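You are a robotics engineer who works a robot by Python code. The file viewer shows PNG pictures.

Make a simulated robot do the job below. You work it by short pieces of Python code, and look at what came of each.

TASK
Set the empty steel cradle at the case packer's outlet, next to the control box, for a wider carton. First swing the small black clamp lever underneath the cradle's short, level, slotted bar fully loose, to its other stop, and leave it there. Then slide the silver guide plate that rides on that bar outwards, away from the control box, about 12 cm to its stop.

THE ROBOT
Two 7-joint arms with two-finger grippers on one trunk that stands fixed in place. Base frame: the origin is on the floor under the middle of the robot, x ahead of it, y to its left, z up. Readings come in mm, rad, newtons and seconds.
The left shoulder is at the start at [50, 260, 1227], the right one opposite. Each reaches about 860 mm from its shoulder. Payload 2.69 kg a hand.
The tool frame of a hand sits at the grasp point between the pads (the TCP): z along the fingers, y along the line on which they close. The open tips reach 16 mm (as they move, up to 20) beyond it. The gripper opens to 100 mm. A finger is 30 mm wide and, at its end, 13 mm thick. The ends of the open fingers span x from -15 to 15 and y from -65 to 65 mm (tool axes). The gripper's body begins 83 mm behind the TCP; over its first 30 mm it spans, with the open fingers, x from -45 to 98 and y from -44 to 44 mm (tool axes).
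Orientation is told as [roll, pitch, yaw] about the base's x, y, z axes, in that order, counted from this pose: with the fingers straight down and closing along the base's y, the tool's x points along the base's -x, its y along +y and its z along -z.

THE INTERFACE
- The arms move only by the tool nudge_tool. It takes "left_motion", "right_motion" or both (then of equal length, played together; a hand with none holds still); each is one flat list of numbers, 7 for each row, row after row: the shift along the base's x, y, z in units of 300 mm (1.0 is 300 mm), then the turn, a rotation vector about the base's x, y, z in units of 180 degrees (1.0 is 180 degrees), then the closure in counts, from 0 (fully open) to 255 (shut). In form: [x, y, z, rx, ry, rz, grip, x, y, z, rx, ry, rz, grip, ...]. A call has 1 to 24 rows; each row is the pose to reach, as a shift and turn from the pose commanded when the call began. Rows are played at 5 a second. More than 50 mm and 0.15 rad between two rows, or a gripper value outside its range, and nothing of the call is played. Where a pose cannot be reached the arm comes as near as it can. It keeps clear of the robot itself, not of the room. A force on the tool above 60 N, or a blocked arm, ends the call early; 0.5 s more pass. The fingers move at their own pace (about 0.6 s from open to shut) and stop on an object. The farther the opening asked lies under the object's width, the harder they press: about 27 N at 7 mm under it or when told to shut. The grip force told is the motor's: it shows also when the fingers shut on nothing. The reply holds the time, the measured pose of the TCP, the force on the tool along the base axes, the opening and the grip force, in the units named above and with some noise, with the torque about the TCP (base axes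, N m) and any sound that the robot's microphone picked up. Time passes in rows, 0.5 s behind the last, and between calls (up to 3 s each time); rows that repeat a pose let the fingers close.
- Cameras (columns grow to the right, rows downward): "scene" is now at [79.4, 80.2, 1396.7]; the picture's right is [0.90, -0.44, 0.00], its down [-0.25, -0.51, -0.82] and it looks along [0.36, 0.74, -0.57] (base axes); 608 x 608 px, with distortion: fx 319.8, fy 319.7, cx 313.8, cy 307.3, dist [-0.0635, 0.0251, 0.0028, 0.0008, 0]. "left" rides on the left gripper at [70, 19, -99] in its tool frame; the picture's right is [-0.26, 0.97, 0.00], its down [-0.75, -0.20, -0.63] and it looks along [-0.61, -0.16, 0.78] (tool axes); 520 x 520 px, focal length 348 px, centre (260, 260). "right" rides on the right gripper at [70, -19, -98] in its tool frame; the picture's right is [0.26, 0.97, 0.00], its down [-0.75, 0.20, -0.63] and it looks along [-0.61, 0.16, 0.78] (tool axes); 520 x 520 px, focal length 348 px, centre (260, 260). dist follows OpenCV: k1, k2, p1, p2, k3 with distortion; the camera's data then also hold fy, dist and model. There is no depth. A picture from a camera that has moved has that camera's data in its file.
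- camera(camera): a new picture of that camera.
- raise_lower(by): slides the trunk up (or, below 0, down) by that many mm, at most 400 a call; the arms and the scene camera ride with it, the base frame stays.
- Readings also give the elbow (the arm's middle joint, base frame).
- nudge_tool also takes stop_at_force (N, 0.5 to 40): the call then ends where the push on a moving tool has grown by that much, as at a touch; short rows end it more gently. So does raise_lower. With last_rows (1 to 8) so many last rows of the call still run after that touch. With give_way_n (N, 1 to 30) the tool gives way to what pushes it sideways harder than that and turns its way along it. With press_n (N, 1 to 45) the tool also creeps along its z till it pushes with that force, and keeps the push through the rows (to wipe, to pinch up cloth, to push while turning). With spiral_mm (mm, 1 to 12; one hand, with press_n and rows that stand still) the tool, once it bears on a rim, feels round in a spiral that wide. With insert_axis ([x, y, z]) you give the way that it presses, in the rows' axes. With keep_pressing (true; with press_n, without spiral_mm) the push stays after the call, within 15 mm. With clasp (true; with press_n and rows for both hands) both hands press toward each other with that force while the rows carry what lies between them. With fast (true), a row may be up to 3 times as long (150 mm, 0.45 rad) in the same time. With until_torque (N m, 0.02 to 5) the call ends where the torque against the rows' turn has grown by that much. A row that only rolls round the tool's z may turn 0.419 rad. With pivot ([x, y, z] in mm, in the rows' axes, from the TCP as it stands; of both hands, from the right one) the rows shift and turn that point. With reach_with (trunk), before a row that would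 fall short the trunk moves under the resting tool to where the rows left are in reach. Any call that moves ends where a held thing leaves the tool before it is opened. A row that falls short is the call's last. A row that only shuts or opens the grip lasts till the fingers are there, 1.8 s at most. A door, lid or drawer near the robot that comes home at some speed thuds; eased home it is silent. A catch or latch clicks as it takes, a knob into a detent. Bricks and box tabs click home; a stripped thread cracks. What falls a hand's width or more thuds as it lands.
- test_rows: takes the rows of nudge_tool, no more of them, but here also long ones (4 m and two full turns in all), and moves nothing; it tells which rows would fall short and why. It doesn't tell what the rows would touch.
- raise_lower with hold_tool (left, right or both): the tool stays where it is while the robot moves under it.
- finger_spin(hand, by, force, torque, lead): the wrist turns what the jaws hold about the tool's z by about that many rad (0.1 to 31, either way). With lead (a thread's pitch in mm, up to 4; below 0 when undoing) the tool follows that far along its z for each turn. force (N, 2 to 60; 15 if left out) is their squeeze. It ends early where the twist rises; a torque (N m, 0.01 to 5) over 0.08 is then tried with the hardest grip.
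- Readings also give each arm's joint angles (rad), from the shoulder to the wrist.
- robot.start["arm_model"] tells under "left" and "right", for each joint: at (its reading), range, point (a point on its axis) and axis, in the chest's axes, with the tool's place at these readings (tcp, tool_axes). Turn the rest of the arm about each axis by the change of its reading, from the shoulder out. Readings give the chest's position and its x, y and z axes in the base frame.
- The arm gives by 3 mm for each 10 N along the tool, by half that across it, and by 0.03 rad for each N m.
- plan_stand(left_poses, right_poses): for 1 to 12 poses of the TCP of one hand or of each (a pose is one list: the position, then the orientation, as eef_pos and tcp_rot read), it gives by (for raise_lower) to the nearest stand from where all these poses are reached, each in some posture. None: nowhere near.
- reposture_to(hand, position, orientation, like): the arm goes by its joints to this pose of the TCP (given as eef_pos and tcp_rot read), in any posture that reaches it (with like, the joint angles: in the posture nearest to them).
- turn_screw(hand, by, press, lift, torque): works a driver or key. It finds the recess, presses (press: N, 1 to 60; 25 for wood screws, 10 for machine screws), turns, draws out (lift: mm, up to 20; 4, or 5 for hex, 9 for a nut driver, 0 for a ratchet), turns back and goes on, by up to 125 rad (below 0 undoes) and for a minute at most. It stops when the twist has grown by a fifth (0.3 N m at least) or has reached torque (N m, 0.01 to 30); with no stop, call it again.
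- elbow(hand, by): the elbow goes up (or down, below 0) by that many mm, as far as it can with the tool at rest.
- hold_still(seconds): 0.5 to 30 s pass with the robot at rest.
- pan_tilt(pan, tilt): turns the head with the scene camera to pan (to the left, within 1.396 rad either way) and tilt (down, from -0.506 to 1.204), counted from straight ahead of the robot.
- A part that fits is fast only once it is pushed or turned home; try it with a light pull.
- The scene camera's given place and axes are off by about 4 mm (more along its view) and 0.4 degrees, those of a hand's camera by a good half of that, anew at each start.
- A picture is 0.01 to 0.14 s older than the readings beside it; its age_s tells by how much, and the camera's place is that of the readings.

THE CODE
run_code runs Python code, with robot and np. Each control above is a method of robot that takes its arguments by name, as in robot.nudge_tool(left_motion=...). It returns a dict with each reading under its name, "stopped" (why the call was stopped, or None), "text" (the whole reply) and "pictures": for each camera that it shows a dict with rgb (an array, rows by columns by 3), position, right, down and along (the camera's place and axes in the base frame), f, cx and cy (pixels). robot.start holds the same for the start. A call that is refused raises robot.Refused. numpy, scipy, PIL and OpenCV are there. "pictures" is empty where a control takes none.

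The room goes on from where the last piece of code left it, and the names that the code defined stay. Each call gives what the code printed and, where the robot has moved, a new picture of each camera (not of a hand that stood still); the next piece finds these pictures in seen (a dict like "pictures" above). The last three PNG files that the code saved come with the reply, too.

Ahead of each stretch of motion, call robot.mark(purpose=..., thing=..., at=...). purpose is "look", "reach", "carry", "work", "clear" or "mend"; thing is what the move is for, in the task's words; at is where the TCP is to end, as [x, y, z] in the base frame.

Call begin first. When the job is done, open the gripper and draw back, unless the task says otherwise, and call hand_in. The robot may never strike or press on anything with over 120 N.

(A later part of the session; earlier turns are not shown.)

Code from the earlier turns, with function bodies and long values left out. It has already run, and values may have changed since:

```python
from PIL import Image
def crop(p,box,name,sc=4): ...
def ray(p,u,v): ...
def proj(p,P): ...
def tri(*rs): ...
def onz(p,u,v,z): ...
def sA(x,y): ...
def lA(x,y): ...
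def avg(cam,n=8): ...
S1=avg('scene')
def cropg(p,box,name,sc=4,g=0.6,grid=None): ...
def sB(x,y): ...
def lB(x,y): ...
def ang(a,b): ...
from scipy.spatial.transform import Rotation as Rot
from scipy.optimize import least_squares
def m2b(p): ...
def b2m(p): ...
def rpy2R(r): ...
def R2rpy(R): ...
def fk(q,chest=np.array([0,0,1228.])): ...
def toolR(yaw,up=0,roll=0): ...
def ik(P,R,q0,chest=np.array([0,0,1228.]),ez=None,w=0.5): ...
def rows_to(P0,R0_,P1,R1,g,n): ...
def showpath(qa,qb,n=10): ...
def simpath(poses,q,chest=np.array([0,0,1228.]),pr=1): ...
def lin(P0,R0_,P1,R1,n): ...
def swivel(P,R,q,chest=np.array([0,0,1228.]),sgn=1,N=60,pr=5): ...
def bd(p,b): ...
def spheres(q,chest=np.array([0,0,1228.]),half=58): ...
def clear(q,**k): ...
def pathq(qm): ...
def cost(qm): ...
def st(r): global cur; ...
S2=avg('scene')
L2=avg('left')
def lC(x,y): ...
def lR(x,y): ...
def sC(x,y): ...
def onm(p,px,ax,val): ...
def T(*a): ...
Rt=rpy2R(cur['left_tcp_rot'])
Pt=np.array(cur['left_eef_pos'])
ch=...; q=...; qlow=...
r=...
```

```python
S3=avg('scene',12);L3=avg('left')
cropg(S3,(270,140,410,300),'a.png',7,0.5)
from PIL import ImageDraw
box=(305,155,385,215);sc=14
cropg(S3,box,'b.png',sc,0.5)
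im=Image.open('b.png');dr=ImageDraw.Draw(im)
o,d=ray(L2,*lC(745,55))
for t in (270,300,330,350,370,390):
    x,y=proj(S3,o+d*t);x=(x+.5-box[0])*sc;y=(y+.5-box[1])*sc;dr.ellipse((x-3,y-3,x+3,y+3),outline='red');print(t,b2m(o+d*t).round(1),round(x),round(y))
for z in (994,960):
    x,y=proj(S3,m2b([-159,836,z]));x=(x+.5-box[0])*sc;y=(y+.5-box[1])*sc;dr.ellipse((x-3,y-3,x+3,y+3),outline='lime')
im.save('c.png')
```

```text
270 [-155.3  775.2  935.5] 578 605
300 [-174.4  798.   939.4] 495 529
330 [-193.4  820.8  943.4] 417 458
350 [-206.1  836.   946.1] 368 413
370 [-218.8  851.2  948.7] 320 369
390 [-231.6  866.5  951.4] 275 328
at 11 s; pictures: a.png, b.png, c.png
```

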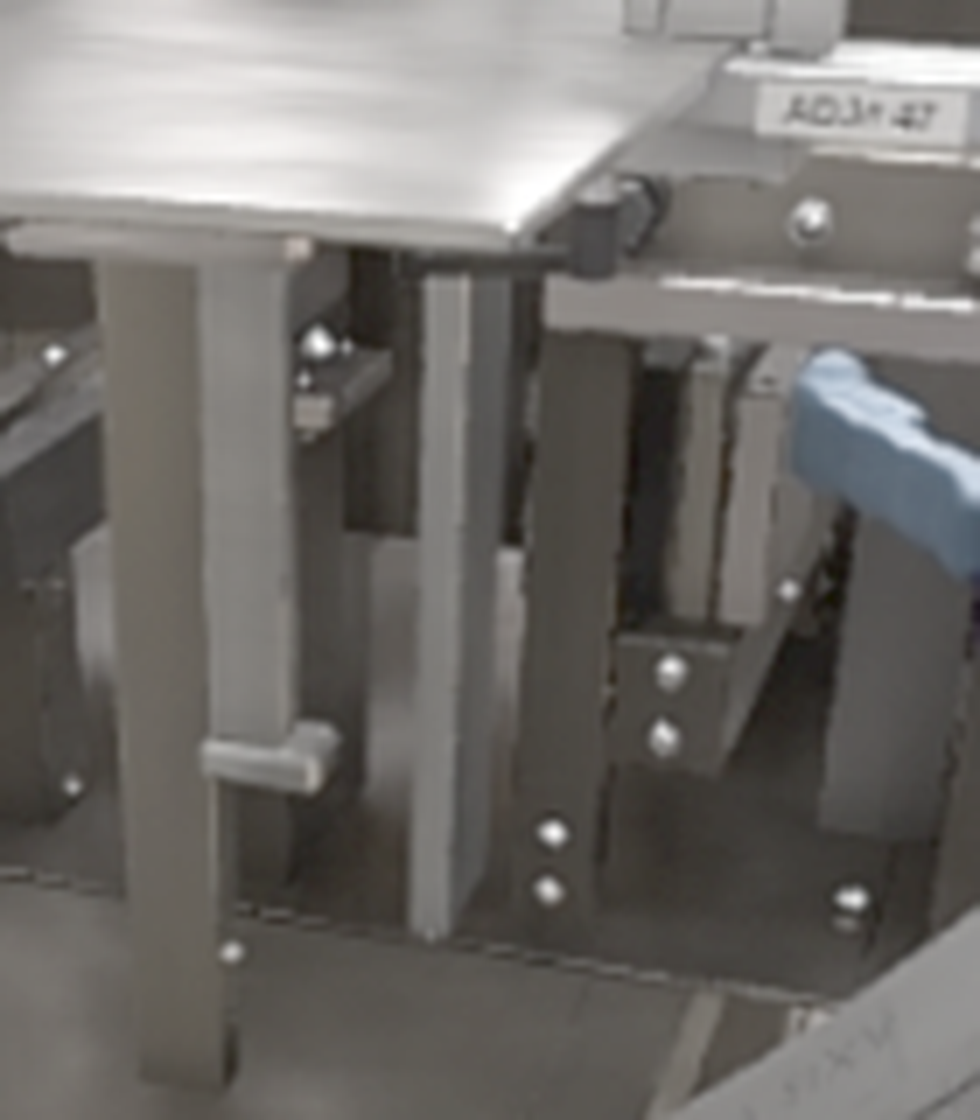

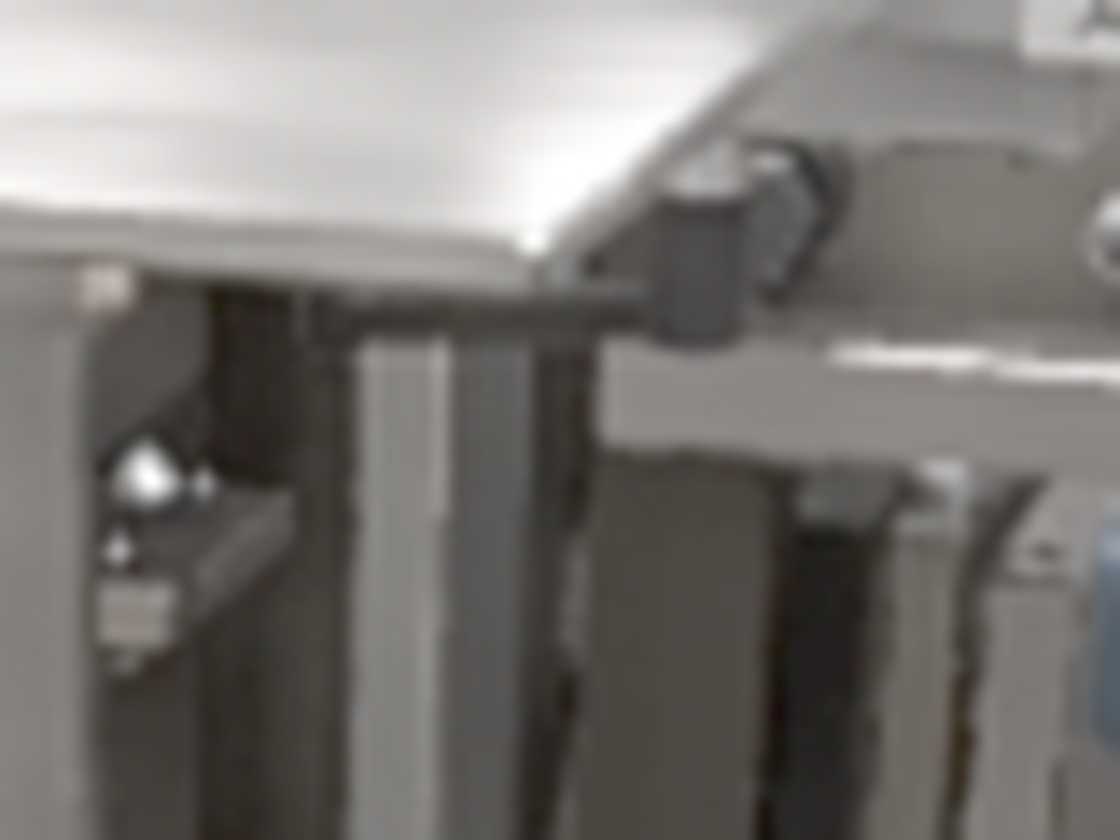

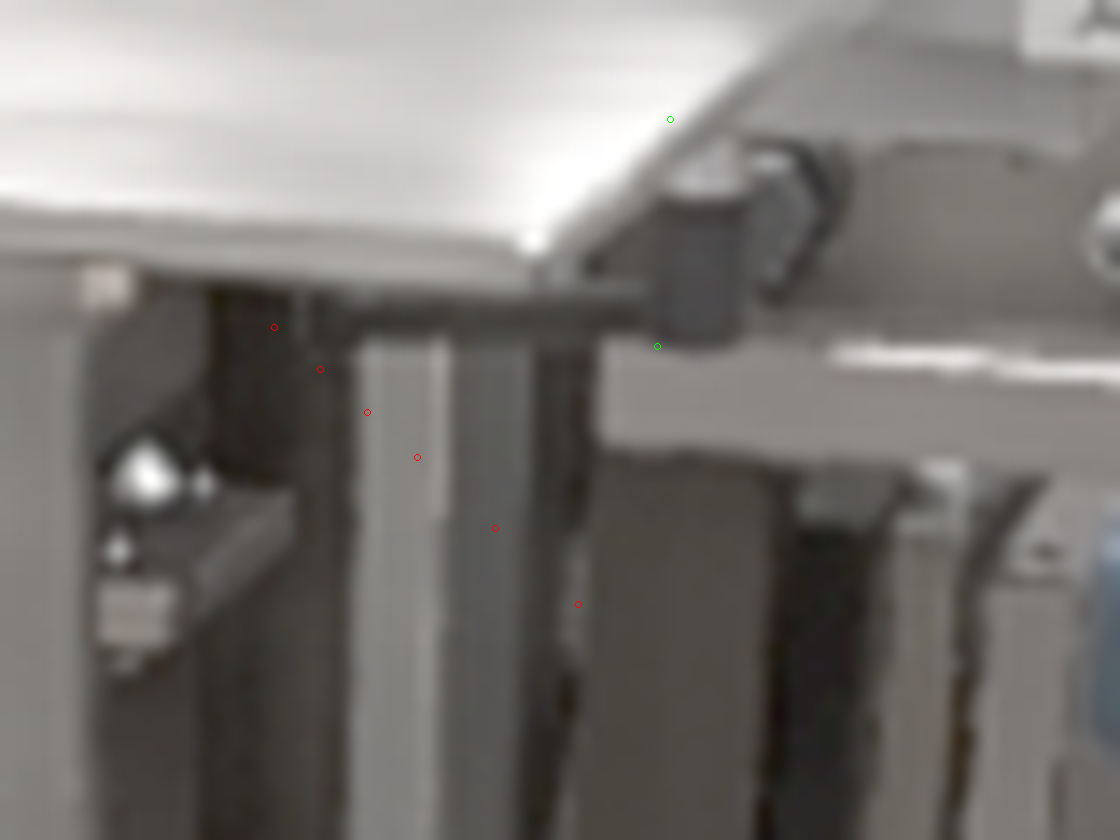

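```python
def s3A(x,y): return (270+x/7-.5,140+y/7-.5)
def s3B(x,y): return (305+x/14-.5,155+y/14-.5)
def s1D(x,y): return (200+x/6-.5,285+y/6-.5)
for nm,a,b in [('post1 bot R',(222,1088),(618,457)),('foot',(315,775),(690,287)),('gray post',(432,935),(778,305)),('bolt',(548,889),(866,282)),('bolt2',(664,738),(951,188)),('plate corner',(515,232),(820,258))]:
    print(nm,T(ray(S3,*s3A(*a)),ray(S1,*s1D(*b))))
print('hexbolt',T(ray(S3,*s3B(770,220)),ray(L2,*lC(115,105))))
print('screw',T(ray(S3,*s3A(810,220)),ray(L2,*lR(559,961))))
print('hub bottom',T(ray(S3,*s3B(697,337)),ray(L2,*lC(483,265))))
print('tip',T(ray(S3,*s3B(335,320)),ray(L2,*lC(740,58))))
print('label botL',T(ray(S3,*s3B(1027,58)),ray(L2,*lR(357,740))))
print('bracket',T(ray(S3,201,176),ray(S2,200+197/7,285+195/7)))
cropg(S3,(320,30,480,190),'a.png',6,0.7)
cropg(S3,(170,140,330,350),'b.png',5,0.55)
cropg(L3,(290,130,450,380),'c.png',4,0.8)
```

```text
post1 bot R (array([-302. ,  876.5,  603.1]), [1.0, 1.0])
foot (array([-245.9,  839. ,  774.7]), [0.0, 0.0])
gray post (array([-254.2, 1041.7,  601.8]), [0.0, 0.0])
bolt (array([-197.4, 1039.4,  637.6]), [0.5, 0.5])
bolt2 (array([-150.2, 1042.9,  719.3]), [0.3, 0.3])
plate corner (array([-112.7,  569.8, 1027.9]), [0.3, 0.3])
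hexbolt (array([-179.9, 1012.3,  943. ]), [3.8, 3.8])
screw (array([-114.2, 1047.9,  940.9]), [1.8, 1.8])
hub bottom (array([-153.5,  830.7,  961.2]), [2.7, 2.7])
tip (array([-220.7,  858. ,  952.4]), [3.4, 3.4])
label botL (array([-102.2,  804.6, 1010.3]), [1.7, 1.7])
bracket (array([-344.9,  564.5, 1010.4]), [2.2, 2.2])
at 11 s; pictures: a.png, b.png, c.png
```

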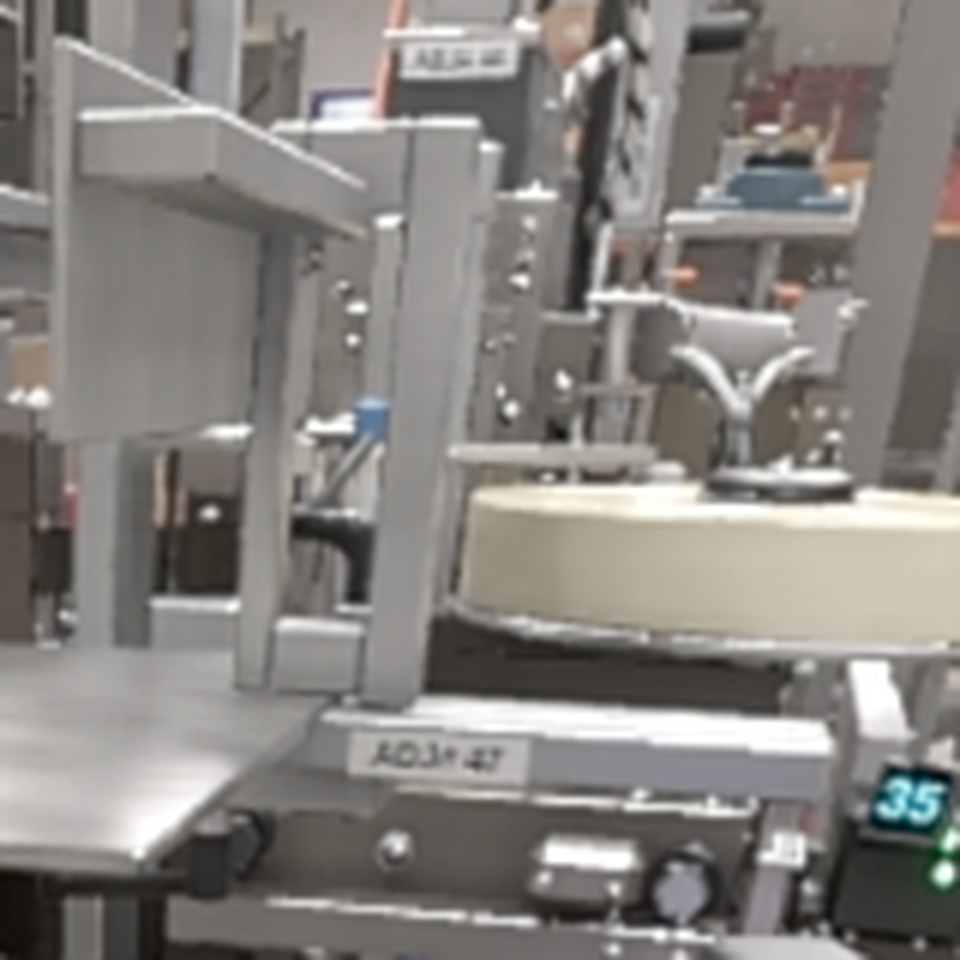

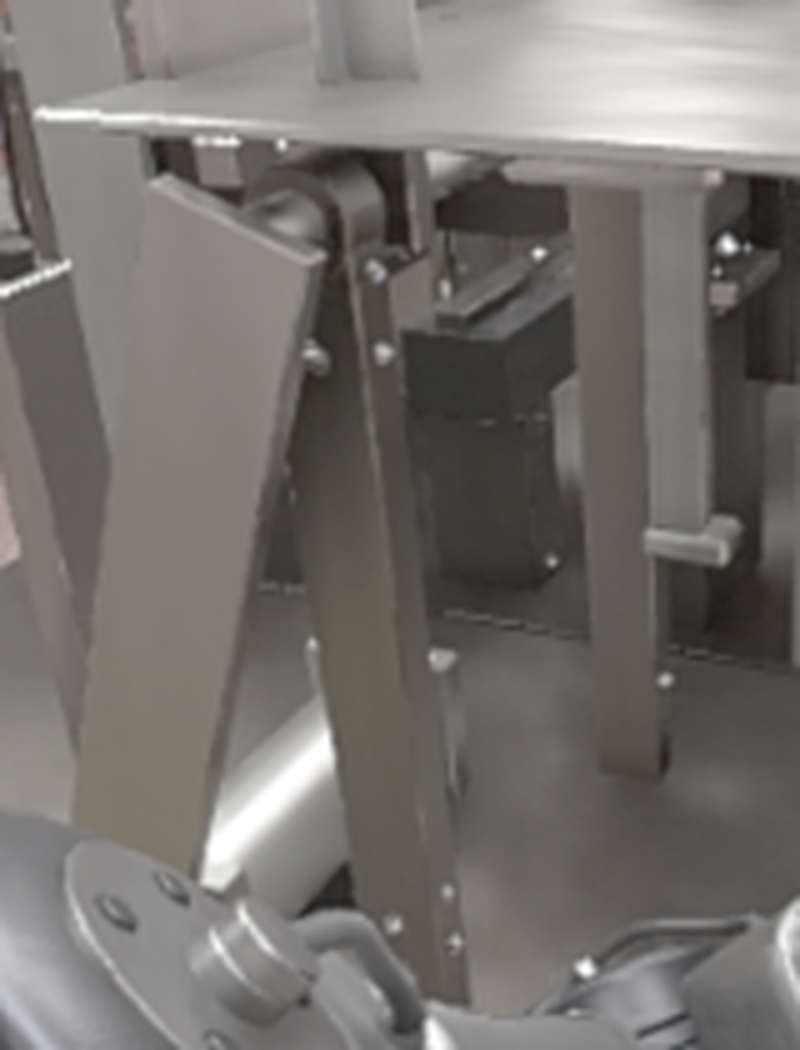

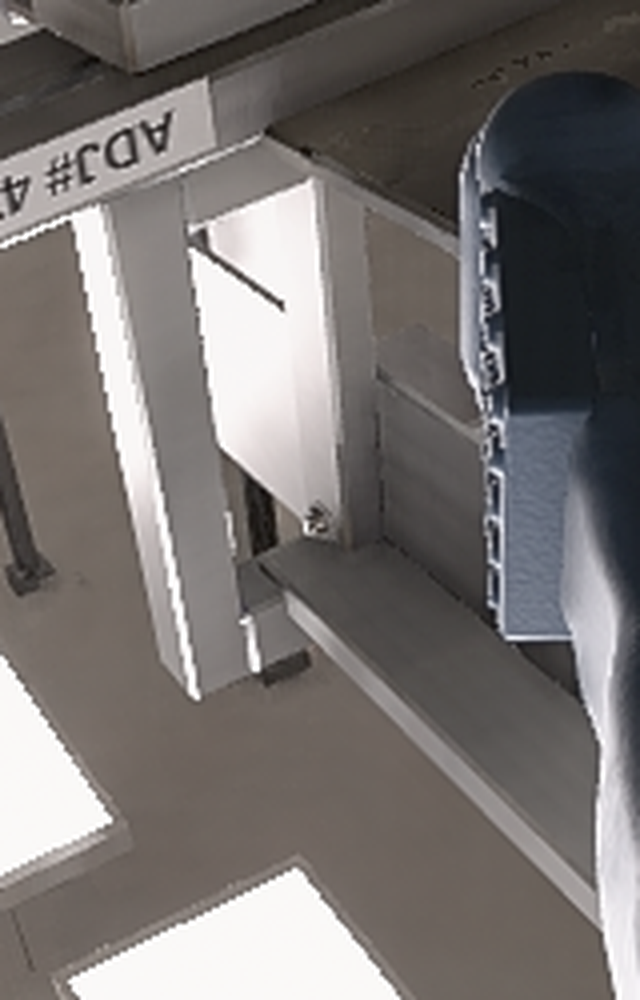

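```python
CH=np.array(cur['chest position'])
boxes=[((-400,568,1020),(-113,900,1030)),((-400,805,1008),(47,860,1028)),((-180,814,994),(-94,860,1008)),
((-300,783,956),(-238,860,1020)),((-300,800,765),(-240,880,960)),((-420,555,600),(-280,630,1020)),((-480,578,0),(-110,1100,616)),((-400,1000,600),(300,1300,1100)),
((150,240,920),(290,380,1200))]
names='plate bar carriage block post column frame machine righthand'.split()
def handpts(P,R,gap):
    h=gap/2;pts=[]
    for sg in (1,-1):
        for x in (-15,15):
            pts+=[(x,sg*h,20),(x,sg*(h+14),20),(x,sg*(h+16),-15),(x,sg*max(h+14,35),-50),(x,sg*44,-78)]
    for x in (-25,25):
        for y in (-44,44): pts+=[(x,y,-83),(x,y,-115)]
    for y in (-15,15): pts+=[(-45,y,-83),(-45,y,-113)]
    for y in (0,42): pts+=[(98,y,-108),(80,y,-88),(80,y,-140)]
    return np.array([b2m(P+R@np.array(p)) for p in pts])
def clear2(q,gap):
    p,r,pts=fk(q,CH);H=handpts(p,r,gap)
    C=[b2m(pts[3]+(pts[5]-pts[3])*a) for a in np.linspace(0,1,8)]+[b2m(p-r[:,2]*150)]
    return np.array([min(bd(H,b).min(),(bd(np.array(C),b)-55).min()) for b in boxes])
def simpath2(poses,q,gap,pr=1):
    for i,(P,R) in enumerate(poses):
        q,e=ik(P,R,q,CH,w=2);pts=fk(q,CH)[2]
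        if i%pr==pr-1 or i==len(poses)-1: print(i+1,q.round(2),round(e,1),'wr',b2m(pts[5]).round(),'el',b2m(pts[3]).round(),clear2(q,gap).round())
    return q
def forkR(hdir,pitch,th,slope=10):
    a,p,t,sl=np.radians([hdir,pitch,th,slope])
    z=m2b([np.cos(p)*np.cos(a),np.cos(p)*np.sin(a),np.sin(p)])
    h=m2b([np.cos(t)*np.cos(sl),np.sin(t)*np.cos(sl),-np.sin(sl)])
    y=np.cross(z,h);y/=np.linalg.norm(y);return np.array([np.cross(y,z),y,z]).T
HUB=np.array([-156,834.])
def onarc(th,r=55,z=954): t=np.radians(th);return m2b([HUB[0]+r*np.cos(t),HUB[1]+r*np.sin(t),z])
Pt=np.array(cur['left_eef_pos']);Rt=rpy2R(cur['left_tcp_rot'])
Rg=forkR(152,42,159);Pg=onarc(159);Pp=Pg-70*Rg[:,2]
print(names)
q=simpath2(lin(Pt,Rt,Pp,Rg,12),np.array(cur['left_joint angles']),60,3)
qg=simpath2(lin(Pp,Rg,Pg,Rg,3),q,40,3)
print('rear');simpath2([(onarc(t),forkR(152+(t-159)*.7,42,t)) for t in range(149,20,-10)],qg,18,2)
print('front');simpath2([(onarc(t),forkR(152,42,t)) for t in range(169,300,10)],qg,18,1)
print(robot.test_rows(left_motion=rows_to(Pt,Rt,Pp,Rg,140,12))['text'])
```

```text
['plate', 'bar', 'carriage', 'block', 'post', 'column', 'frame', 'machine', 'righthand']
3 [ 0.53  0.72 -0.27  2.02 -0.91 -1.76  0.8 ] 0.0 wr [ 62. 535. 922.] el [-198.  472.  745.] [ 52.  70. 106. 167. 177.  61. 111. 249. 123.]
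6 [ 0.48  0.81 -0.29  1.8  -1.06 -1.71  0.94] 0.0 wr [ 44. 602. 869.] el [-227.  474.  756.] [ 55.  57.  58. 120. 127.  42. 119. 204. 196.]
9 [ 0.51  0.86 -0.34  1.5  -1.23 -1.69  1.1 ] 0.0 wr [ 15. 677. 818.] el [-233.  481.  768.] [ 68.  66.  53.  79.  81.  33. 116. 161. 282.]
12 [ 0.64  0.84 -0.42  1.06 -1.4  -1.7   1.3 ] 0.0 wr [-27. 758. 770.] el [-211.  496.  781.] [ 83.  72.  60.  56.  39.  36. 104. 121. 334.]
3 [ 0.68  0.93 -0.38  1.05 -1.35 -1.58  1.31] 0.0 wr [-73. 782. 817.] el [-232.  504.  806.] [ 38.  26.  34.   0.   0.  15. 138. 105. 354.]
rear
2 [ 0.59  0.99 -0.36  1.14 -1.29 -1.44  1.58] 0.0 wr [-84. 768. 817.] el [-255.  497.  807.] [ 41.  29.  30.  11.   9.  -2. 139.  96. 365.]
4 [ 0.51  1.05 -0.35  1.22 -1.25 -1.3   1.87] 0.0 wr [-97. 756. 817.] el [-277.  490.  813.] [ 40.  34.  30.  34.  28. -16. 144.  85. 374.]
6 [ 0.43  1.12 -0.35  1.29 -1.23 -1.17  2.19] 0.0 wr [-113.  745.  817.] el [-299.  484.  824.] [ 38.  44.  35.  53.  51. -21. 146.  83. 383.]
8 [ 0.35  1.2  -0.35  1.34 -1.26 -1.07  2.55] 0.0 wr [-130.  736.  817.] el [-319.  479.  840.] [ 36.  38.  31.  67.  52. -40. 146.  84. 392.]
10 [ 0.28  1.28 -0.36  1.37 -1.34 -0.99  2.95] 0.0 wr [-149.  730.  817.] el [-337.  475.  861.] [ 35.  29.  20.  73.  46. -48. 146.  86. 402.]
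12 [ 0.06  0.98  0.23  1.56 -1.57 -0.52  2.99] 42.3 wr [-147.  698.  841.] el [-322.  438.  774.] [ 30.  10.   2.  79.  66. -21. 134. 113. 380.]
13 [ 0.08  0.85  0.38  1.64 -1.57 -0.27  2.99] 63.2 wr [-151.  682.  858.] el [-302.  424.  743.] [ 28.   1.   0.  79.  73.  -8. 124. 127. 369.]
front
1 [ 0.63  0.96 -0.37  1.11 -1.33 -1.61  1.08] 0.0 wr [-75. 773. 817.] el [-244.  500.  806.] [ 36.  24.  36.   0.   3.   7. 138. 127. 359.]
2 [ 0.59  0.99 -0.37  1.17 -1.3  -1.64  0.86] 0.0 wr [-76. 763. 817.] el [-254.  497.  806.] [ 34.  22.  33.   1.   4.   0. 138. 134. 361.]
3 [ 0.56  1.01 -0.37  1.22 -1.28 -1.67  0.66] 0.0 wr [-76. 754. 817.] el [-263.  494.  807.] [ 33.  21.  32.   3.   4.  -5. 139. 142. 361.]
4 [ 0.53  1.03 -0.37  1.27 -1.26 -1.7   0.48] 0.0 wr [-74. 745. 817.] el [-270.  491.  808.] [ 32.  20.  27.   4.   4.  -8. 140. 151. 359.]
5 [ 0.51  1.04 -0.38  1.32 -1.25 -1.73  0.32] 0.0 wr [-70. 736. 817.] el [-275.  490.  809.] [ 32.  20.  23.   8.   6.  -9. 141. 160. 356.]
6 [ 0.5   1.05 -0.39  1.35 -1.24 -1.75  0.17] 0.0 wr [-64. 728. 817.] el [-277.  489.  810.] [ 33.  21.  19.  12.  10.  -9. 142. 169. 351.]
7 [ 0.49  1.05 -0.4   1.38 -1.24 -1.78  0.02] 0.0 wr [-58. 721. 817.] el [-278.  488.  810.] [ 33.  22.  18.  16.  16.  -8. 142. 177. 345.]
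8 [ 0.5   1.05 -0.42  1.4  -1.25 -1.79 -0.11] 0.0 wr [-50. 715. 817.] el [-277.  489.  809.] [ 34.  24.  20.  22.  24.  -6. 142. 183. 338.]
9 [ 0.51  1.04 -0.44  1.41 -1.25 -1.81 -0.25] 0.0 wr [-41. 711. 817.] el [-273.  490.  808.] [ 35.  25.  22.  29.  34.  -3. 141. 189. 331.]
10 [ 0.54  1.02 -0.46  1.42 -1.27 -1.82 -0.38] 0.0 wr [-32. 709. 817.] el [-268.  492.  807.] [ 35.  26.  22.  38.  45.   1. 140. 194. 325.]
11 [ 0.56  1.01 -0.48  1.41 -1.28 -1.82 -0.52] 0.0 wr [-22. 708. 817.] el [-261.  494.  806.] [ 34.  27.  21.  48.  55.   6. 139. 197. 319.]
12 [ 0.59  0.99 -0.51  1.39 -1.29 -1.82 -0.66] 0.0 wr [-13. 708. 817.] el [-253.  496.  804.] [ 33.  28.  20.  58.  65.  10. 138. 199. 315.]
13 [ 0.63  0.97 -0.53  1.37 -1.3  -1.82 -0.82] 0.0 wr [ -4. 710. 817.] el [-244.  499.  803.] [ 32.  31.  19.  69.  74.  12. 137. 194. 311.]
14 [ 0.66  0.94 -0.56  1.34 -1.31 -1.82 -1.01] 0.0 wr [  5. 714. 817.] el [-235.  502.  803.] [ 32.  27.  20.  79.  80.  15. 137. 187. 308.]
every row is in reach
at 11 s; pictures: scene
```

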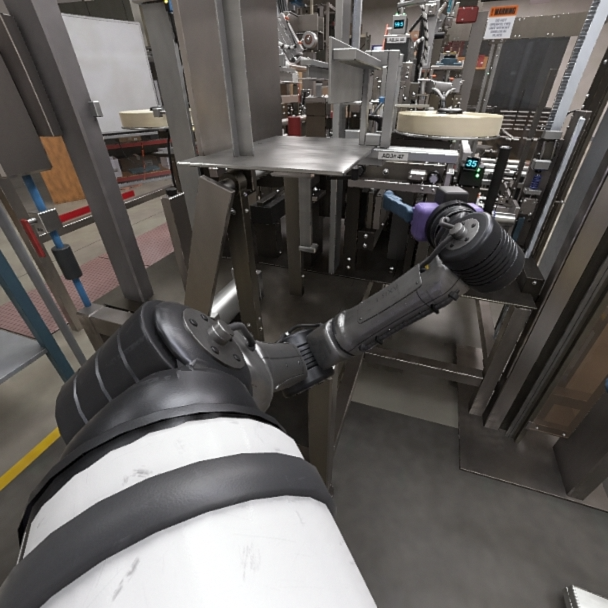

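```python
def s3C(x,y): return (170+x/5-.5,140+y/5-.5)
for a,b in [((376,270),(360,212)),((385,352),(369,272)),((456,942),(427,730)),((393,925),(369,717)),((322,258),(315,265))]:
    print(T(ray(S3,*s3C(*a)),ray(S1,*s1D(*b))))
print('crank low',onm(S3,s3C(200,870),1,562))
for ez in (715,700):
    q,e=ik(Pt,Rt,np.array(cur['left_joint angles']),CH,ez=ez,w=0.02);print('EZ',ez,q,b2m(fk(q,CH)[2][3]))
    Rg=forkR(152,40,159);Pg=onarc(159,50);Pp=Pg-70*Rg[:,2]
    q=simpath2(lin(Pt,Rt,Pp,Rg,12),q,60,6)
    qg=simpath2(lin(Pp,Rg,Pg,Rg,3),q,32,3)
    print('rear');simpath2([(onarc(t,50),forkR(152+(t-159)*.8,40,t)) for t in range(149,50,-10)],qg,18,3)
    print('front');simpath2([(onarc(t,50),forkR(152,40,t)) for t in range(169,280,10)],qg,18,2)
```

```text
(array([-295.8,  607.7,  974.6]), [0.0, 0.0])
(array([-296.4,  609.2,  945.1]), [0.4, 0.4])
(array([-296. ,  610.3,  676.2]), [0.3, 0.3])
(array([-319.9,  599.7,  687.8]), [1.1, 1.1])
(array([-283.7,  554.8,  992.7]), [0.4, 0.4])
crank low [-388.505  562.     727.589]
EZ 715 [ 0.59   0.452 -0.163  2.178 -0.864 -1.743  0.573] [-118.271  448.676  715.   ]
6 [ 0.45  0.67 -0.16  1.8  -1.17 -1.6   0.86] 0.0 wr [ 48. 600. 874.] el [-198.  456.  727.] [ 54.  56.  59. 123. 131.  73. 109. 205. 192.]
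12 [ 0.61  0.76 -0.26  1.09 -1.51 -1.63  1.25] 0.0 wr [-17. 753. 777.] el [-196.  487.  764.] [ 82.  71.  58.  59.  45.  53.  97. 123. 324.]
3 [ 0.64  0.86 -0.22  1.07 -1.45 -1.52  1.26] 0.0 wr [-64. 778. 822.] el [-217.  498.  788.] [ 38.  26.  30.   1.   3.  30. 126. 111. 343.]
rear
3 [ 0.46  0.96 -0.17  1.27 -1.31 -1.27  1.62] 0.0 wr [-91. 749. 822.] el [-266.  482.  789.] [ 41.  29.  26.  25.  19.  -3. 129.  93. 365.]
6 [ 0.28  1.1  -0.13  1.38 -1.27 -1.04  2.09] 0.0 wr [-126.  731.  822.] el [-311.  470.  810.] [ 40.  40.  32.  53.  47. -31. 144.  88. 385.]
9 [ 0.11  1.26 -0.13  1.4  -1.39 -0.89  2.74] 0.0 wr [-165.  726.  822.] el [-347.  463.  850.] [ 38.  32.  23.  60.  33. -44. 151.  88. 410.]
10 [ 0.06  1.31 -0.14  1.39 -1.49 -0.87  2.99] 0.0 wr [-179.  727.  822.] el [-354.  462.  864.] [ 37.  28.  17.  60.  26. -54. 151.  90. 419.]
front
2 [ 0.56  0.89 -0.2   1.18 -1.41 -1.55  0.8 ] 0.0 wr [-67. 761. 822.] el [-235.  491.  784.] [ 34.  22.  31.   5.   9.  18. 124. 134. 350.]
4 [ 0.5   0.91 -0.19  1.27 -1.39 -1.6   0.42] 0.0 wr [-65. 744. 822.] el [-248.  484.  781.] [ 32.  20.  23.   9.   9.  12. 123. 149. 349.]
6 [ 0.46  0.92 -0.2   1.35 -1.38 -1.64  0.11] 0.0 wr [-56. 729. 822.] el [-255.  481.  779.] [ 32.  20.  15.  15.  14.  11. 122. 166. 341.]
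8 [ 0.46  0.91 -0.22  1.39 -1.38 -1.67 -0.15] 0.0 wr [-43. 717. 822.] el [-253.  480.  777.] [ 34.  22.  16.  25.  26.  15. 122. 179. 331.]
10 [ 0.49  0.89 -0.25  1.4  -1.4  -1.69 -0.41] 0.0 wr [-27. 711. 822.] el [-246.  481.  775.] [ 35.  25.  17.  39.  44.  22. 120. 189. 319.]
12 [ 0.53  0.87 -0.29  1.38 -1.42 -1.7  -0.67] 0.0 wr [-10. 711. 822.] el [-232.  485.  774.] [ 33.  28.  16.  57.  62.  29. 119. 194. 310.]
EZ 700 [ 0.573  0.331 -0.089  2.178 -0.935 -1.645  0.495] [-90.207 426.266 700.001]
6 [ 0.44  0.56 -0.06  1.8  -1.25 -1.49  0.82] 0.0 wr [ 48. 600. 874.] el [-174.  440.  707.] [ 54.  56.  59. 123. 131. 101. 107. 205. 192.]
12 [ 0.59  0.7  -0.15  1.09 -1.61 -1.56  1.25] 0.0 wr [-17. 753. 777.] el [-184.  481.  752.] [ 82.  71.  58.  59.  45.  66.  90. 123. 319.]
3 [ 0.63  0.8  -0.11  1.07 -1.56 -1.46  1.26] 0.0 wr [-64. 778. 822.] el [-205.  494.  776.] [ 38.  26.  30.   1.   3.  42. 117. 111. 338.]
rear
3 [ 0.44  0.89 -0.06  1.27 -1.41 -1.2   1.6 ] 0.0 wr [-91. 749. 822.] el [-253.  477.  773.] [ 41.  29.  26.  25.  19.   9. 118.  93. 361.]
6 [ 0.26  1.02 -0.02  1.38 -1.35 -0.96  2.06] 0.0 wr [-126.  731.  822.] el [-300.  464.  789.] [ 40.  40.  32.  53.  47. -22. 132.  88. 382.]
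9 [ 0.09  1.18 -0.02  1.4  -1.48 -0.81  2.72] 0.0 wr [-165.  726.  822.] el [-341.  458.  828.] [ 38.  32.  23.  60.  33. -41. 151.  88. 409.]
10 [ 0.04  1.25 -0.04  1.39 -1.56 -0.81  2.99] 0.0 wr [-179.  727.  822.] el [-351.  458.  847.] [ 37.  28.  17.  60.  26. -52. 151.  90. 418.]
front
2 [ 0.55  0.81 -0.07  1.18 -1.53 -1.48  0.8 ] 0.0 wr [-67. 761. 822.] el [-220.  485.  768.] [ 34.  22.  31.   5.   9.  32. 113. 134. 344.]
4 [ 0.48  0.82 -0.05  1.27 -1.51 -1.5   0.41] 0.0 wr [-65. 744. 822.] el [-231.  477.  761.] [ 32.  20.  23.   9.   9.  28. 110. 149. 343.]
6 [ 0.44  0.82 -0.05  1.35 -1.51 -1.53  0.1 ] 0.0 wr [-56. 729. 822.] el [-235.  471.  756.] [ 32.  20.  15.  15.  14.  29. 107. 166. 336.]
8 [ 0.44  0.8  -0.06  1.39 -1.52 -1.55 -0.17] 0.0 wr [-43. 717. 822.] el [-233.  469.  752.] [ 34.  22.  16.  25.  26.  35. 106. 179. 326.]
10 [ 0.46  0.78 -0.09  1.4  -1.53 -1.57 -0.42] 0.0 wr [-27. 711. 822.] el [-224.  469.  749.] [ 35.  25.  17.  39.  44.  43. 104. 189. 315.]
12 [ 0.5   0.75 -0.12  1.38 -1.56 -1.58 -0.68] 0.0 wr [-10. 711. 822.] el [-211.  473.  749.] [ 33.  28.  16.  57.  62.  52. 103. 194. 305.]
at 11 s; pictures: none, as the robot has not moved
```

```python
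boxes[5]=((-335,597,600),(-294,622,1020))
boxes+= [((-480,550,700),(-345,570,830)),((-440,550,830),(-315,570,900))];names+=['crank1','crank2']
q=np.array(cur['left_joint angles'])
Rg=forkR(155,40,159);Pg=onarc(159,48);Pp=Pg-70*Rg[:,2]
q=simpath2(lin(Pt,Rt,Pp,Rg,12),q,60,4)
qg=simpath2(lin(Pp,Rg,Pg,Rg,3),q,32,3)
print('rear');simpath2([(onarc(t,48),forkR(155+(t-159)*.4,40,t)) for t in range(149,50,-10)],qg,18,2)
print('front');simpath2([(onarc(t,48),forkR(155,40,t)) for t in range(169,280,10)],qg,18,2)
print(b2m(Pp))
```

```text
4 [ 0.52  0.74 -0.28  1.94 -0.97 -1.75  0.85] 0.0 wr [ 62. 557. 907.] el [-203.  474.  747.] [ 51.  61.  89. 154. 163.  98. 113. 234. 143. 106. 104.]
8 [ 0.53  0.82 -0.33  1.59 -1.18 -1.71  1.05] 0.0 wr [ 37. 654. 839.] el [-221.  480.  762.] [ 64.  60.  47.  98. 102.  82. 118. 175. 250.  87.  80.]
12 [ 0.69  0.8  -0.43  1.03 -1.41 -1.72  1.32] 0.0 wr [-10. 762. 777.] el [-194.  500.  782.] [ 84.  73.  59.  63.  48.  84. 109. 121. 322. 104.  84.]
3 [ 0.72  0.9  -0.38  1.02 -1.36 -1.62  1.32] 0.0 wr [-58. 785. 822.] el [-219.  508.  805.] [ 40.  28.  28.   3.   5.  55. 139. 112. 344.  78.  53.]
rear
2 [ 0.69  0.91 -0.37  1.06 -1.33 -1.52  1.67] 0.0 wr [-61. 780. 822.] el [-225.  505.  804.] [ 39.  31.  24.  13.  14.  51. 138. 101. 347.  73.  49.]
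4 [ 0.66  0.93 -0.36  1.1  -1.32 -1.43  1.99] 0.0 wr [-61. 773. 822.] el [-232.  502.  803.] [ 35.  34.  24.  31.  29.  48. 137.  92. 349.  68.  45.]
6 [ 0.62  0.94 -0.35  1.16 -1.3  -1.35  2.29] 0.0 wr [-61. 763. 822.] el [-241.  499.  801.] [ 33.  34.  27.  46.  45.  44. 136.  90. 350.  61.  40.]
8 [ 0.56  0.97 -0.34  1.24 -1.27 -1.28  2.54] 0.0 wr [-61. 749. 822.] el [-253.  494.  800.] [ 32.  29.  22.  63.  60.  40. 136.  93. 351.  53.  34.]
10 [ 0.49  1.01 -0.32  1.33 -1.25 -1.21  2.78] 0.0 wr [-65. 733. 822.] el [-270.  487.  801.] [ 32.  24.  14.  79.  77.  37. 137.  95. 350.  43.  28.]
front
2 [ 0.65  0.95 -0.38  1.13 -1.31 -1.66  0.86] 0.0 wr [-62. 768. 822.] el [-238.  501.  804.] [ 34.  22.  30.   8.  11.  44. 139. 134. 351.  62.  39.]
4 [ 0.59  0.98 -0.39  1.23 -1.28 -1.72  0.47] 0.0 wr [-59. 752. 822.] el [-252.  497.  805.] [ 32.  20.  22.  11.  10.  39. 139. 149. 351.  52.  31.]
6 [ 0.57  1.   -0.4   1.3  -1.26 -1.76  0.16] 0.0 wr [-51. 737. 822.] el [-259.  494.  806.] [ 32.  20.  14.  17.  15.  39. 140. 165. 344.  47.  27.]
8 [ 0.57  1.   -0.43  1.34 -1.26 -1.8  -0.11] 0.0 wr [-38. 727. 822.] el [-259.  494.  805.] [ 34.  22.  15.  26.  26.  41. 140. 178. 335.  47.  28.]
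10 [ 0.6   0.98 -0.47  1.35 -1.28 -1.82 -0.36] 0.0 wr [-23. 721. 822.] el [-252.  497.  804.] [ 35.  24.  16.  40.  44.  47. 139. 187. 324.  53.  32.]
12 [ 0.64  0.95 -0.51  1.33 -1.29 -1.83 -0.62] 0.0 wr [ -6. 720. 822.] el [-239.  500.  803.] [ 33.  27.  15.  57.  62.  55. 138. 192. 315.  62.  40.]
[-152.213  828.54   909.005]
at 11 s; pictures: none, as the robot has not moved
```

```python
cmdP=Pt.copy();cmdR=Rt.copy();cmdG=0
def play(poses,grips,**kw):
    global cmdP,cmdR,cmdG
    out=[]
    for (P,R),g in zip(poses,grips):
        out+=list((P-cmdP)/300)+list(Rot.from_matrix(R@cmdR.T).as_rotvec()/np.pi)+[g]
    r=robot.nudge_tool(left_motion=[float(x) for x in out],**kw);st(r)
    if r['stopped'] is None and 'give_way_n' not in kw: cmdP,cmdR=poses[-1][0].copy(),poses[-1][1].copy()
    else: cmdP=np.array(r['left_eef_pos']);cmdR=rpy2R(r['left_tcp_rot'])
    cmdG=grips[-1]
    return r
def ease(P1,R1,n):
    rv=Rot.from_matrix(R1@cmdR.T).as_rotvec();A=[(1-np.cos(np.pi*i/n))/2 for i in range(1,n+1)]
    return [(cmdP+(P1-cmdP)*a,Rot.from_rotvec(rv*a).as_matrix()@cmdR) for a in A]
robot.mark(purpose='reach',thing='small black clamp lever under the slotted bar',at=[float(x) for x in Pg])
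r=play(ease(Pp,Rg,14),list(np.minimum(np.linspace(15,200,14),160)))
L4=avg('left');S4=avg('scene')
cropg(L4,(0,0,520,520),'a.png',2,0.6)
cropg(S4,(200,130,440,400),'b.png',4,0.6)
```

```text
stopped None | tcp [-151.   830.   907.3] z [-0.697  0.315  0.644] F [0.5 0.4 0.1] M [ 0.04 -0.    0.  ] gap 38.5 0.2
   q [0.681, 0.73, -0.297, 0.993, -1.538, -1.665, 1.332] el [-180.  491.  772.] chest [0.6, -1.0, 952.3]
at 14 s; pictures: scene, left, a.png, b.png
```

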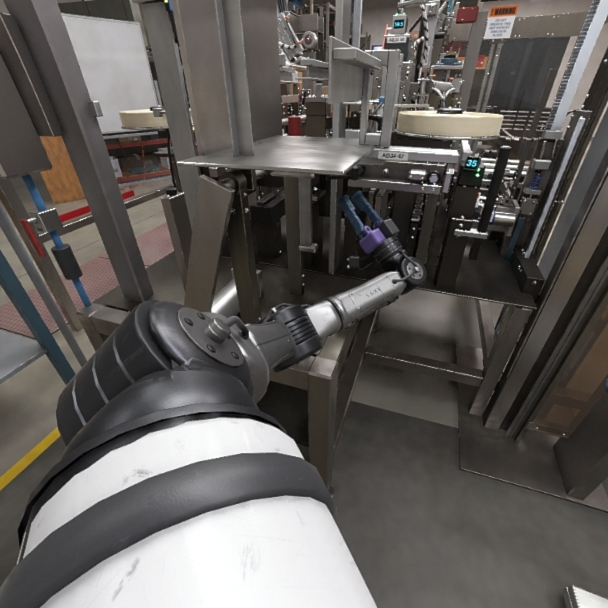

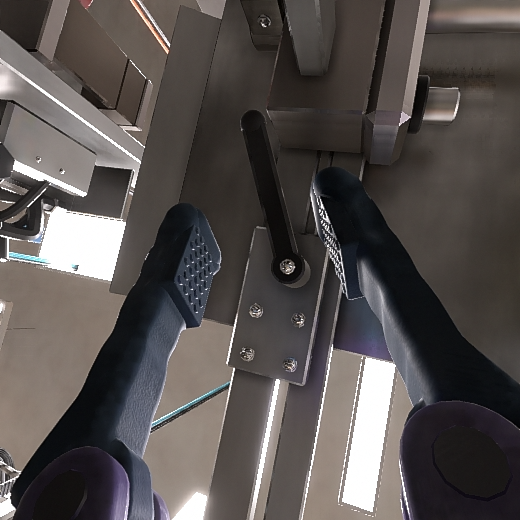

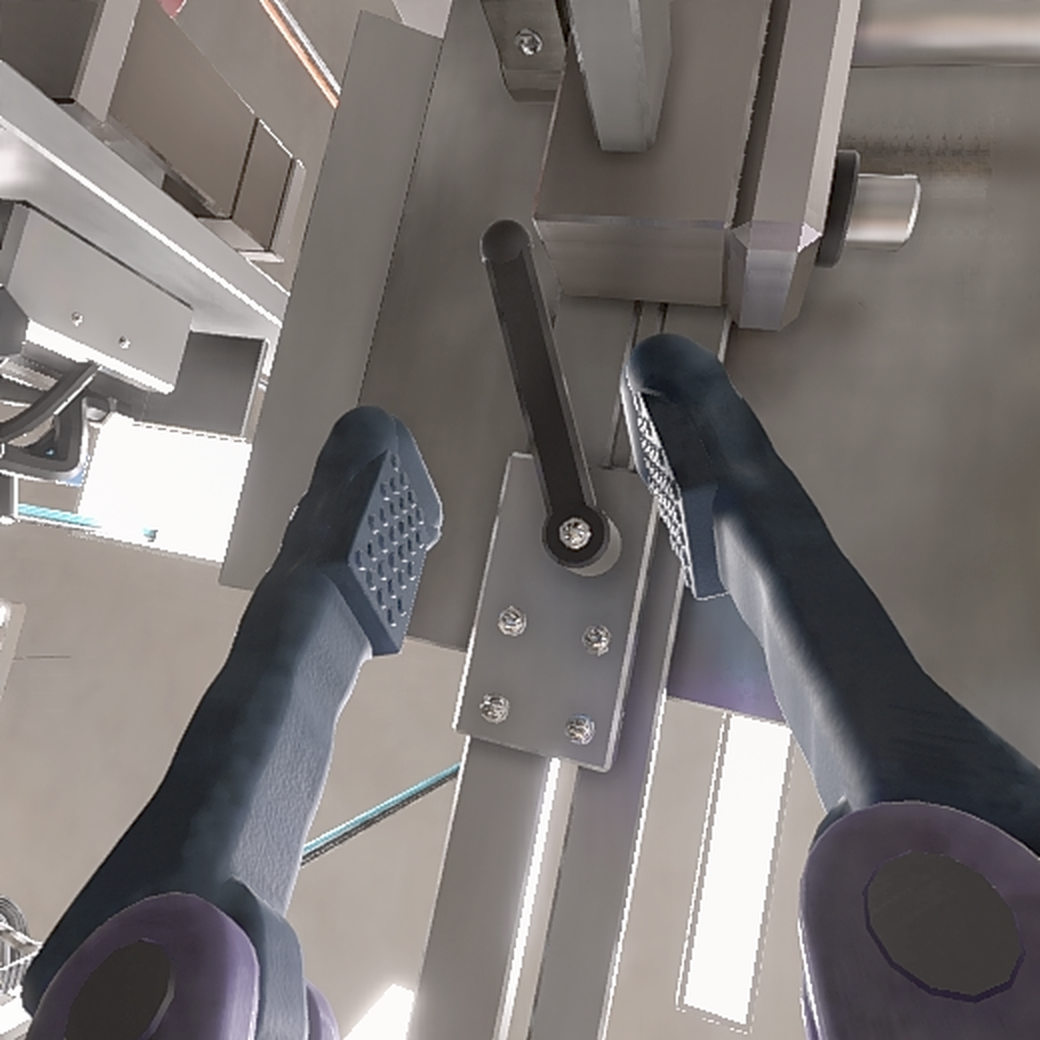

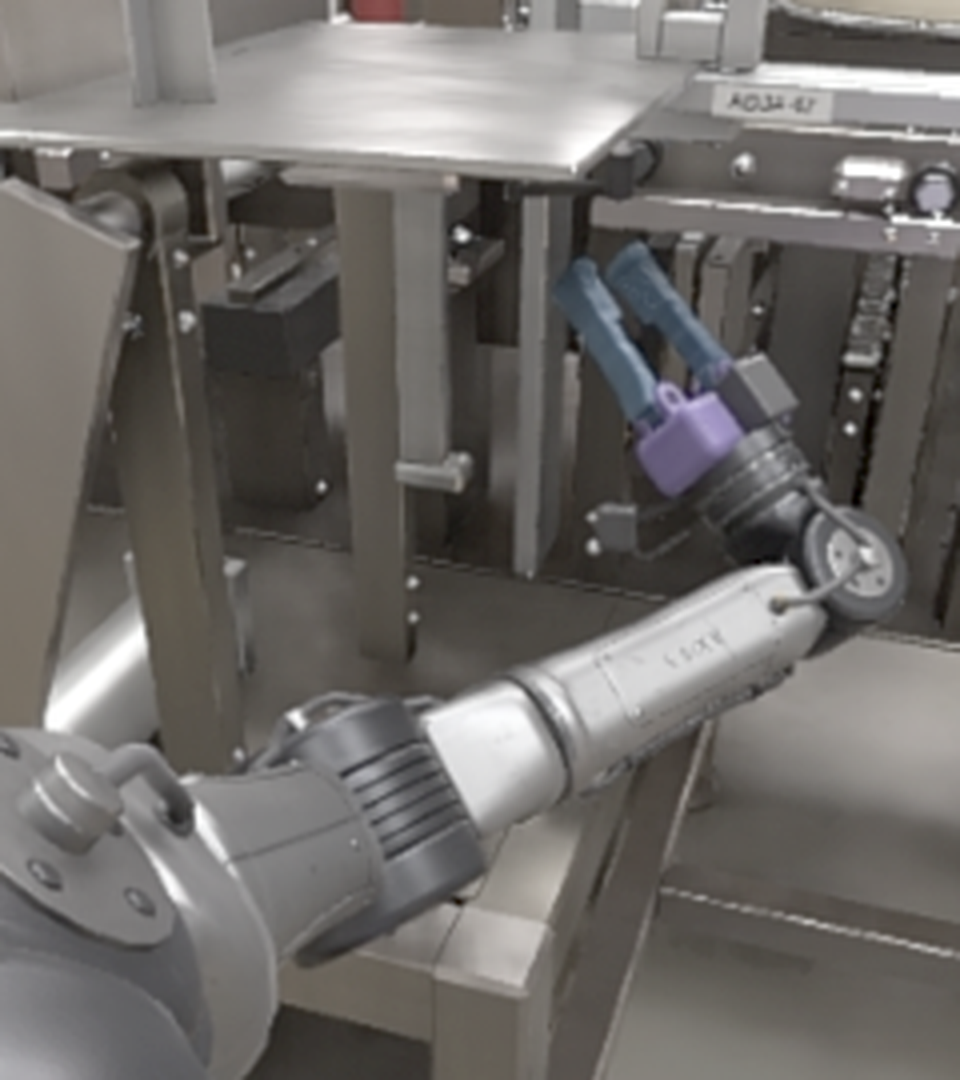

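```python
def h2(x,y): return (x/2-.5,y/2-.5)
F4=[('hub screw',(574,534),(480,250)),('tip',(506,244),(740,58)),('scr1',(511,621),(290,523)),('scr2',(596,639),(374,548)),('scr3',(494,708),(158,578)),('scr4',(579,730),(232,607)),
('carr corner',(607,768),(207,655)),('block rear bot',(535,217),(820,125)),('block front bot',(729,224),(1075,117)),('block rear top',(560,293),(803,405))]
for nm,a,b in F4: print(nm,T(ray(L4,*h2(*a)),ray(L2,*lC(*b))))
print('post',[onm(L4,h2(*x),2,957).round() for x in [(600,150),(645,151)]])
print('handle edges',[onm(L4,h2(*x),2,957).round(1) for x in [(515,385),(563,375)]])
print('bar',[onm(L4,h2(*x),2,1008).round(1) for x in [(665,700),(603,1035),(466,745),(407,1035),(556,760),(505,1035)]])
```

```text
hub screw (array([-152.1,  828.7,  956.7]), [1.7, 1.7])
tip (array([-222.3,  859. ,  950.3]), [1.6, 1.6])
scr1 (array([-127.2,  849.4,  990.6]), [1.6, 1.6])
scr2 (array([-127.3,  823.8,  990.7]), [1.8, 1.8])
scr3 (array([-102. ,  849.4,  990.8]), [1.8, 1.8])
scr4 (array([-101.9,  823.8,  990.8]), [2.1, 2.1])
carr corner (array([-92.9, 814.8, 993.1]), [1.6, 1.6])
block rear bot (array([-238.1,  857.9,  964.2]), [1.3, 1.3])
block front bot (array([-237.6,  806.1,  964. ]), [0.6, 0.6])
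block rear top (array([-238.1,  859.7, 1009.1]), [1.8, 1.8])
post [array([-252.,  842.,  957.]), array([-252.,  830.,  957.])]
handle edges [array([-186.3,  852.2,  957. ]), array([-190.2,  840.1,  957. ])]
bar [array([-111.7,  803.8, 1008. ]), array([ -16.7,  805.1, 1008. ]), array([ -84.3,  861.7, 1008. ]), array([   2.8,  862.1, 1008. ]), array([ -86.8,  832.6, 1008. ]), array([  -7.3,  832.7, 1008. ])]
at 14 s; pictures: none, as the robot has not moved
```

```python
print([onm(L4,h2(574,535),2,z).round(1) for z in (957,961,965)],onm(L4,h2(594,549),2,985).round(1),onm(L2,lC(493,488),2,993.5),onm(L2,lC(483,262),2,961))
# fit small camera mount error from the matched points
obs=[(h2(*a),lC(*b)) for nm,a,b in F4[1:]]+[(h2(574,535),lC(484,262))]
def adj(p,x):
    B=np.array([p['right'],p['down'],p['along']]).T
    B2=B@Rot.from_rotvec(np.radians(x[3:])).as_matrix()
    q=dict(p);q['position']=p['position']+B@x[:3];q['right'],q['down'],q['along']=B2.T;return q
def f(x):
    A,B=adj(L4,x),adj(L2,x);e=[]
    for a,b in obs:
        P,_=tri(ray(A,*a),ray(B,*b));e+=list((proj(A,P)-a)/1.)+list((proj(B,P)-b)/1.)
    return np.r_[e,x[:3]/2.5,x[3:]/0.25]
xs=least_squares(f,np.zeros(6),diff_step=None,x_scale=1).x;print(xs)
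for (a,b),nm in zip(obs,[x[0] for x in F4[1:]]+['hub']): print(nm,T(ray(adj(L4,xs),*a),ray(adj(L2,xs),*b)))
cropg(L4,(230,100,340,300),'a.png',6,0.5)
```

```text
[array([-150.5,  829.7,  957. ]), array([-150.9,  830.5,  961. ]), array([-151.3,  831.3,  965. ])] [-150.4  829.   985. ] [-158.547  835.498  993.5  ] [-161.257  838.864  961.   ]
[-1.124 -2.886  1.18   0.024 -0.149 -0.104]
tip (array([-222.3,  861. ,  947.8]), [0.2, 0.2])
scr1 (array([-128.4,  852.2,  988.9]), [0.3, 0.3])
scr2 (array([-128.6,  826.8,  989. ]), [0.0, 0.0])
scr3 (array([-103.2,  852.1,  989.3]), [0.1, 0.1])
scr4 (array([-103.3,  826.8,  989.3]), [0.2, 0.2])
carr corner (array([-94.4, 817.8, 991.7]), [0.2, 0.2])
block rear bot (array([-237.9,  860.1,  961.6]), [0.0, 0.0])
block front bot (array([-237.7,  808.9,  961.5]), [0.4, 0.4])
block rear top (array([-238.3,  862.2, 1006.5]), [0.4, 0.4])
hub (array([-153.5,  831.6,  956.4]), [0.4, 0.4])
at 14 s; pictures: a.png
```

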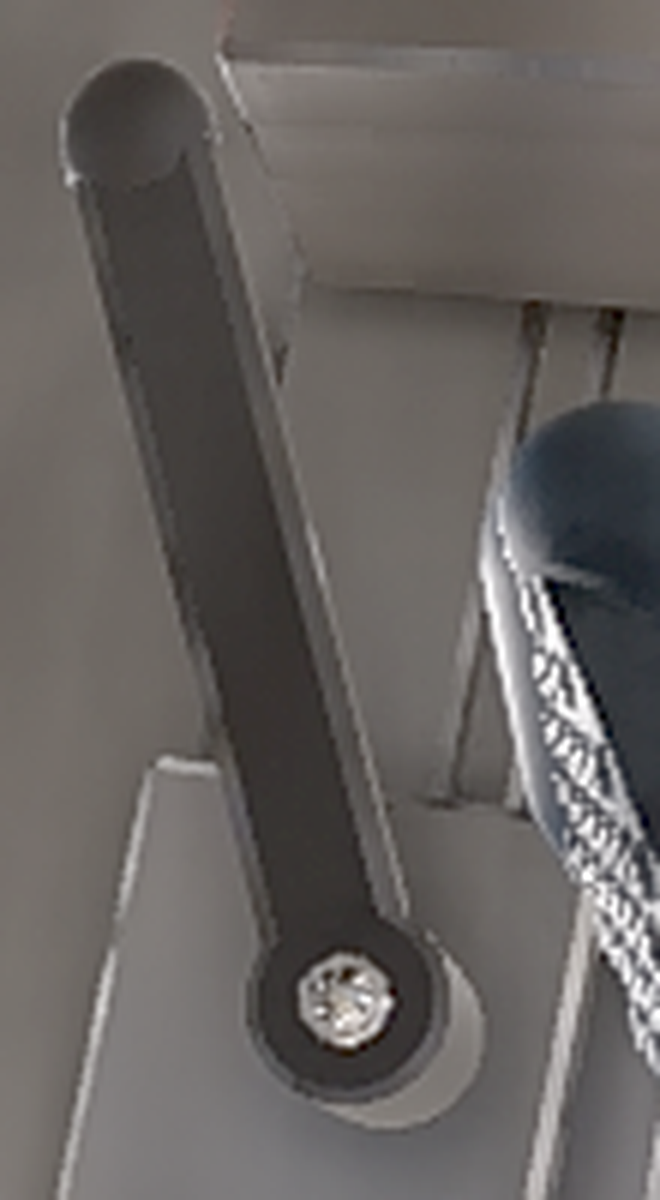

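```python
HUB=np.array([-153,831.])
Rg=forkR(155,40,157);Pg=onarc(157,49,953)
poses=ease(Pg,Rg,7)+[(Pg,Rg)]*2
r=play(poses,[160,160,165,172,180,188,195,212,212])
L5=avg('left',4);cropg(L5,(100,60,440,400),'a.png',3,0.55)
```

```text
stopped None | tcp [-197.8  850.4  951. ] z [-0.693  0.318  0.647] F [ 0.   0.8 -0.3] M [0.01 0.01 0.02] gap 16.7 0.1
   q [0.7, 0.827, -0.25, 1.005, -1.487, -1.559, 1.37] el [-202.  506.  792.] chest [0.5, -1.0, 952.3]
at 17 s; pictures: scene, left, a.png
```

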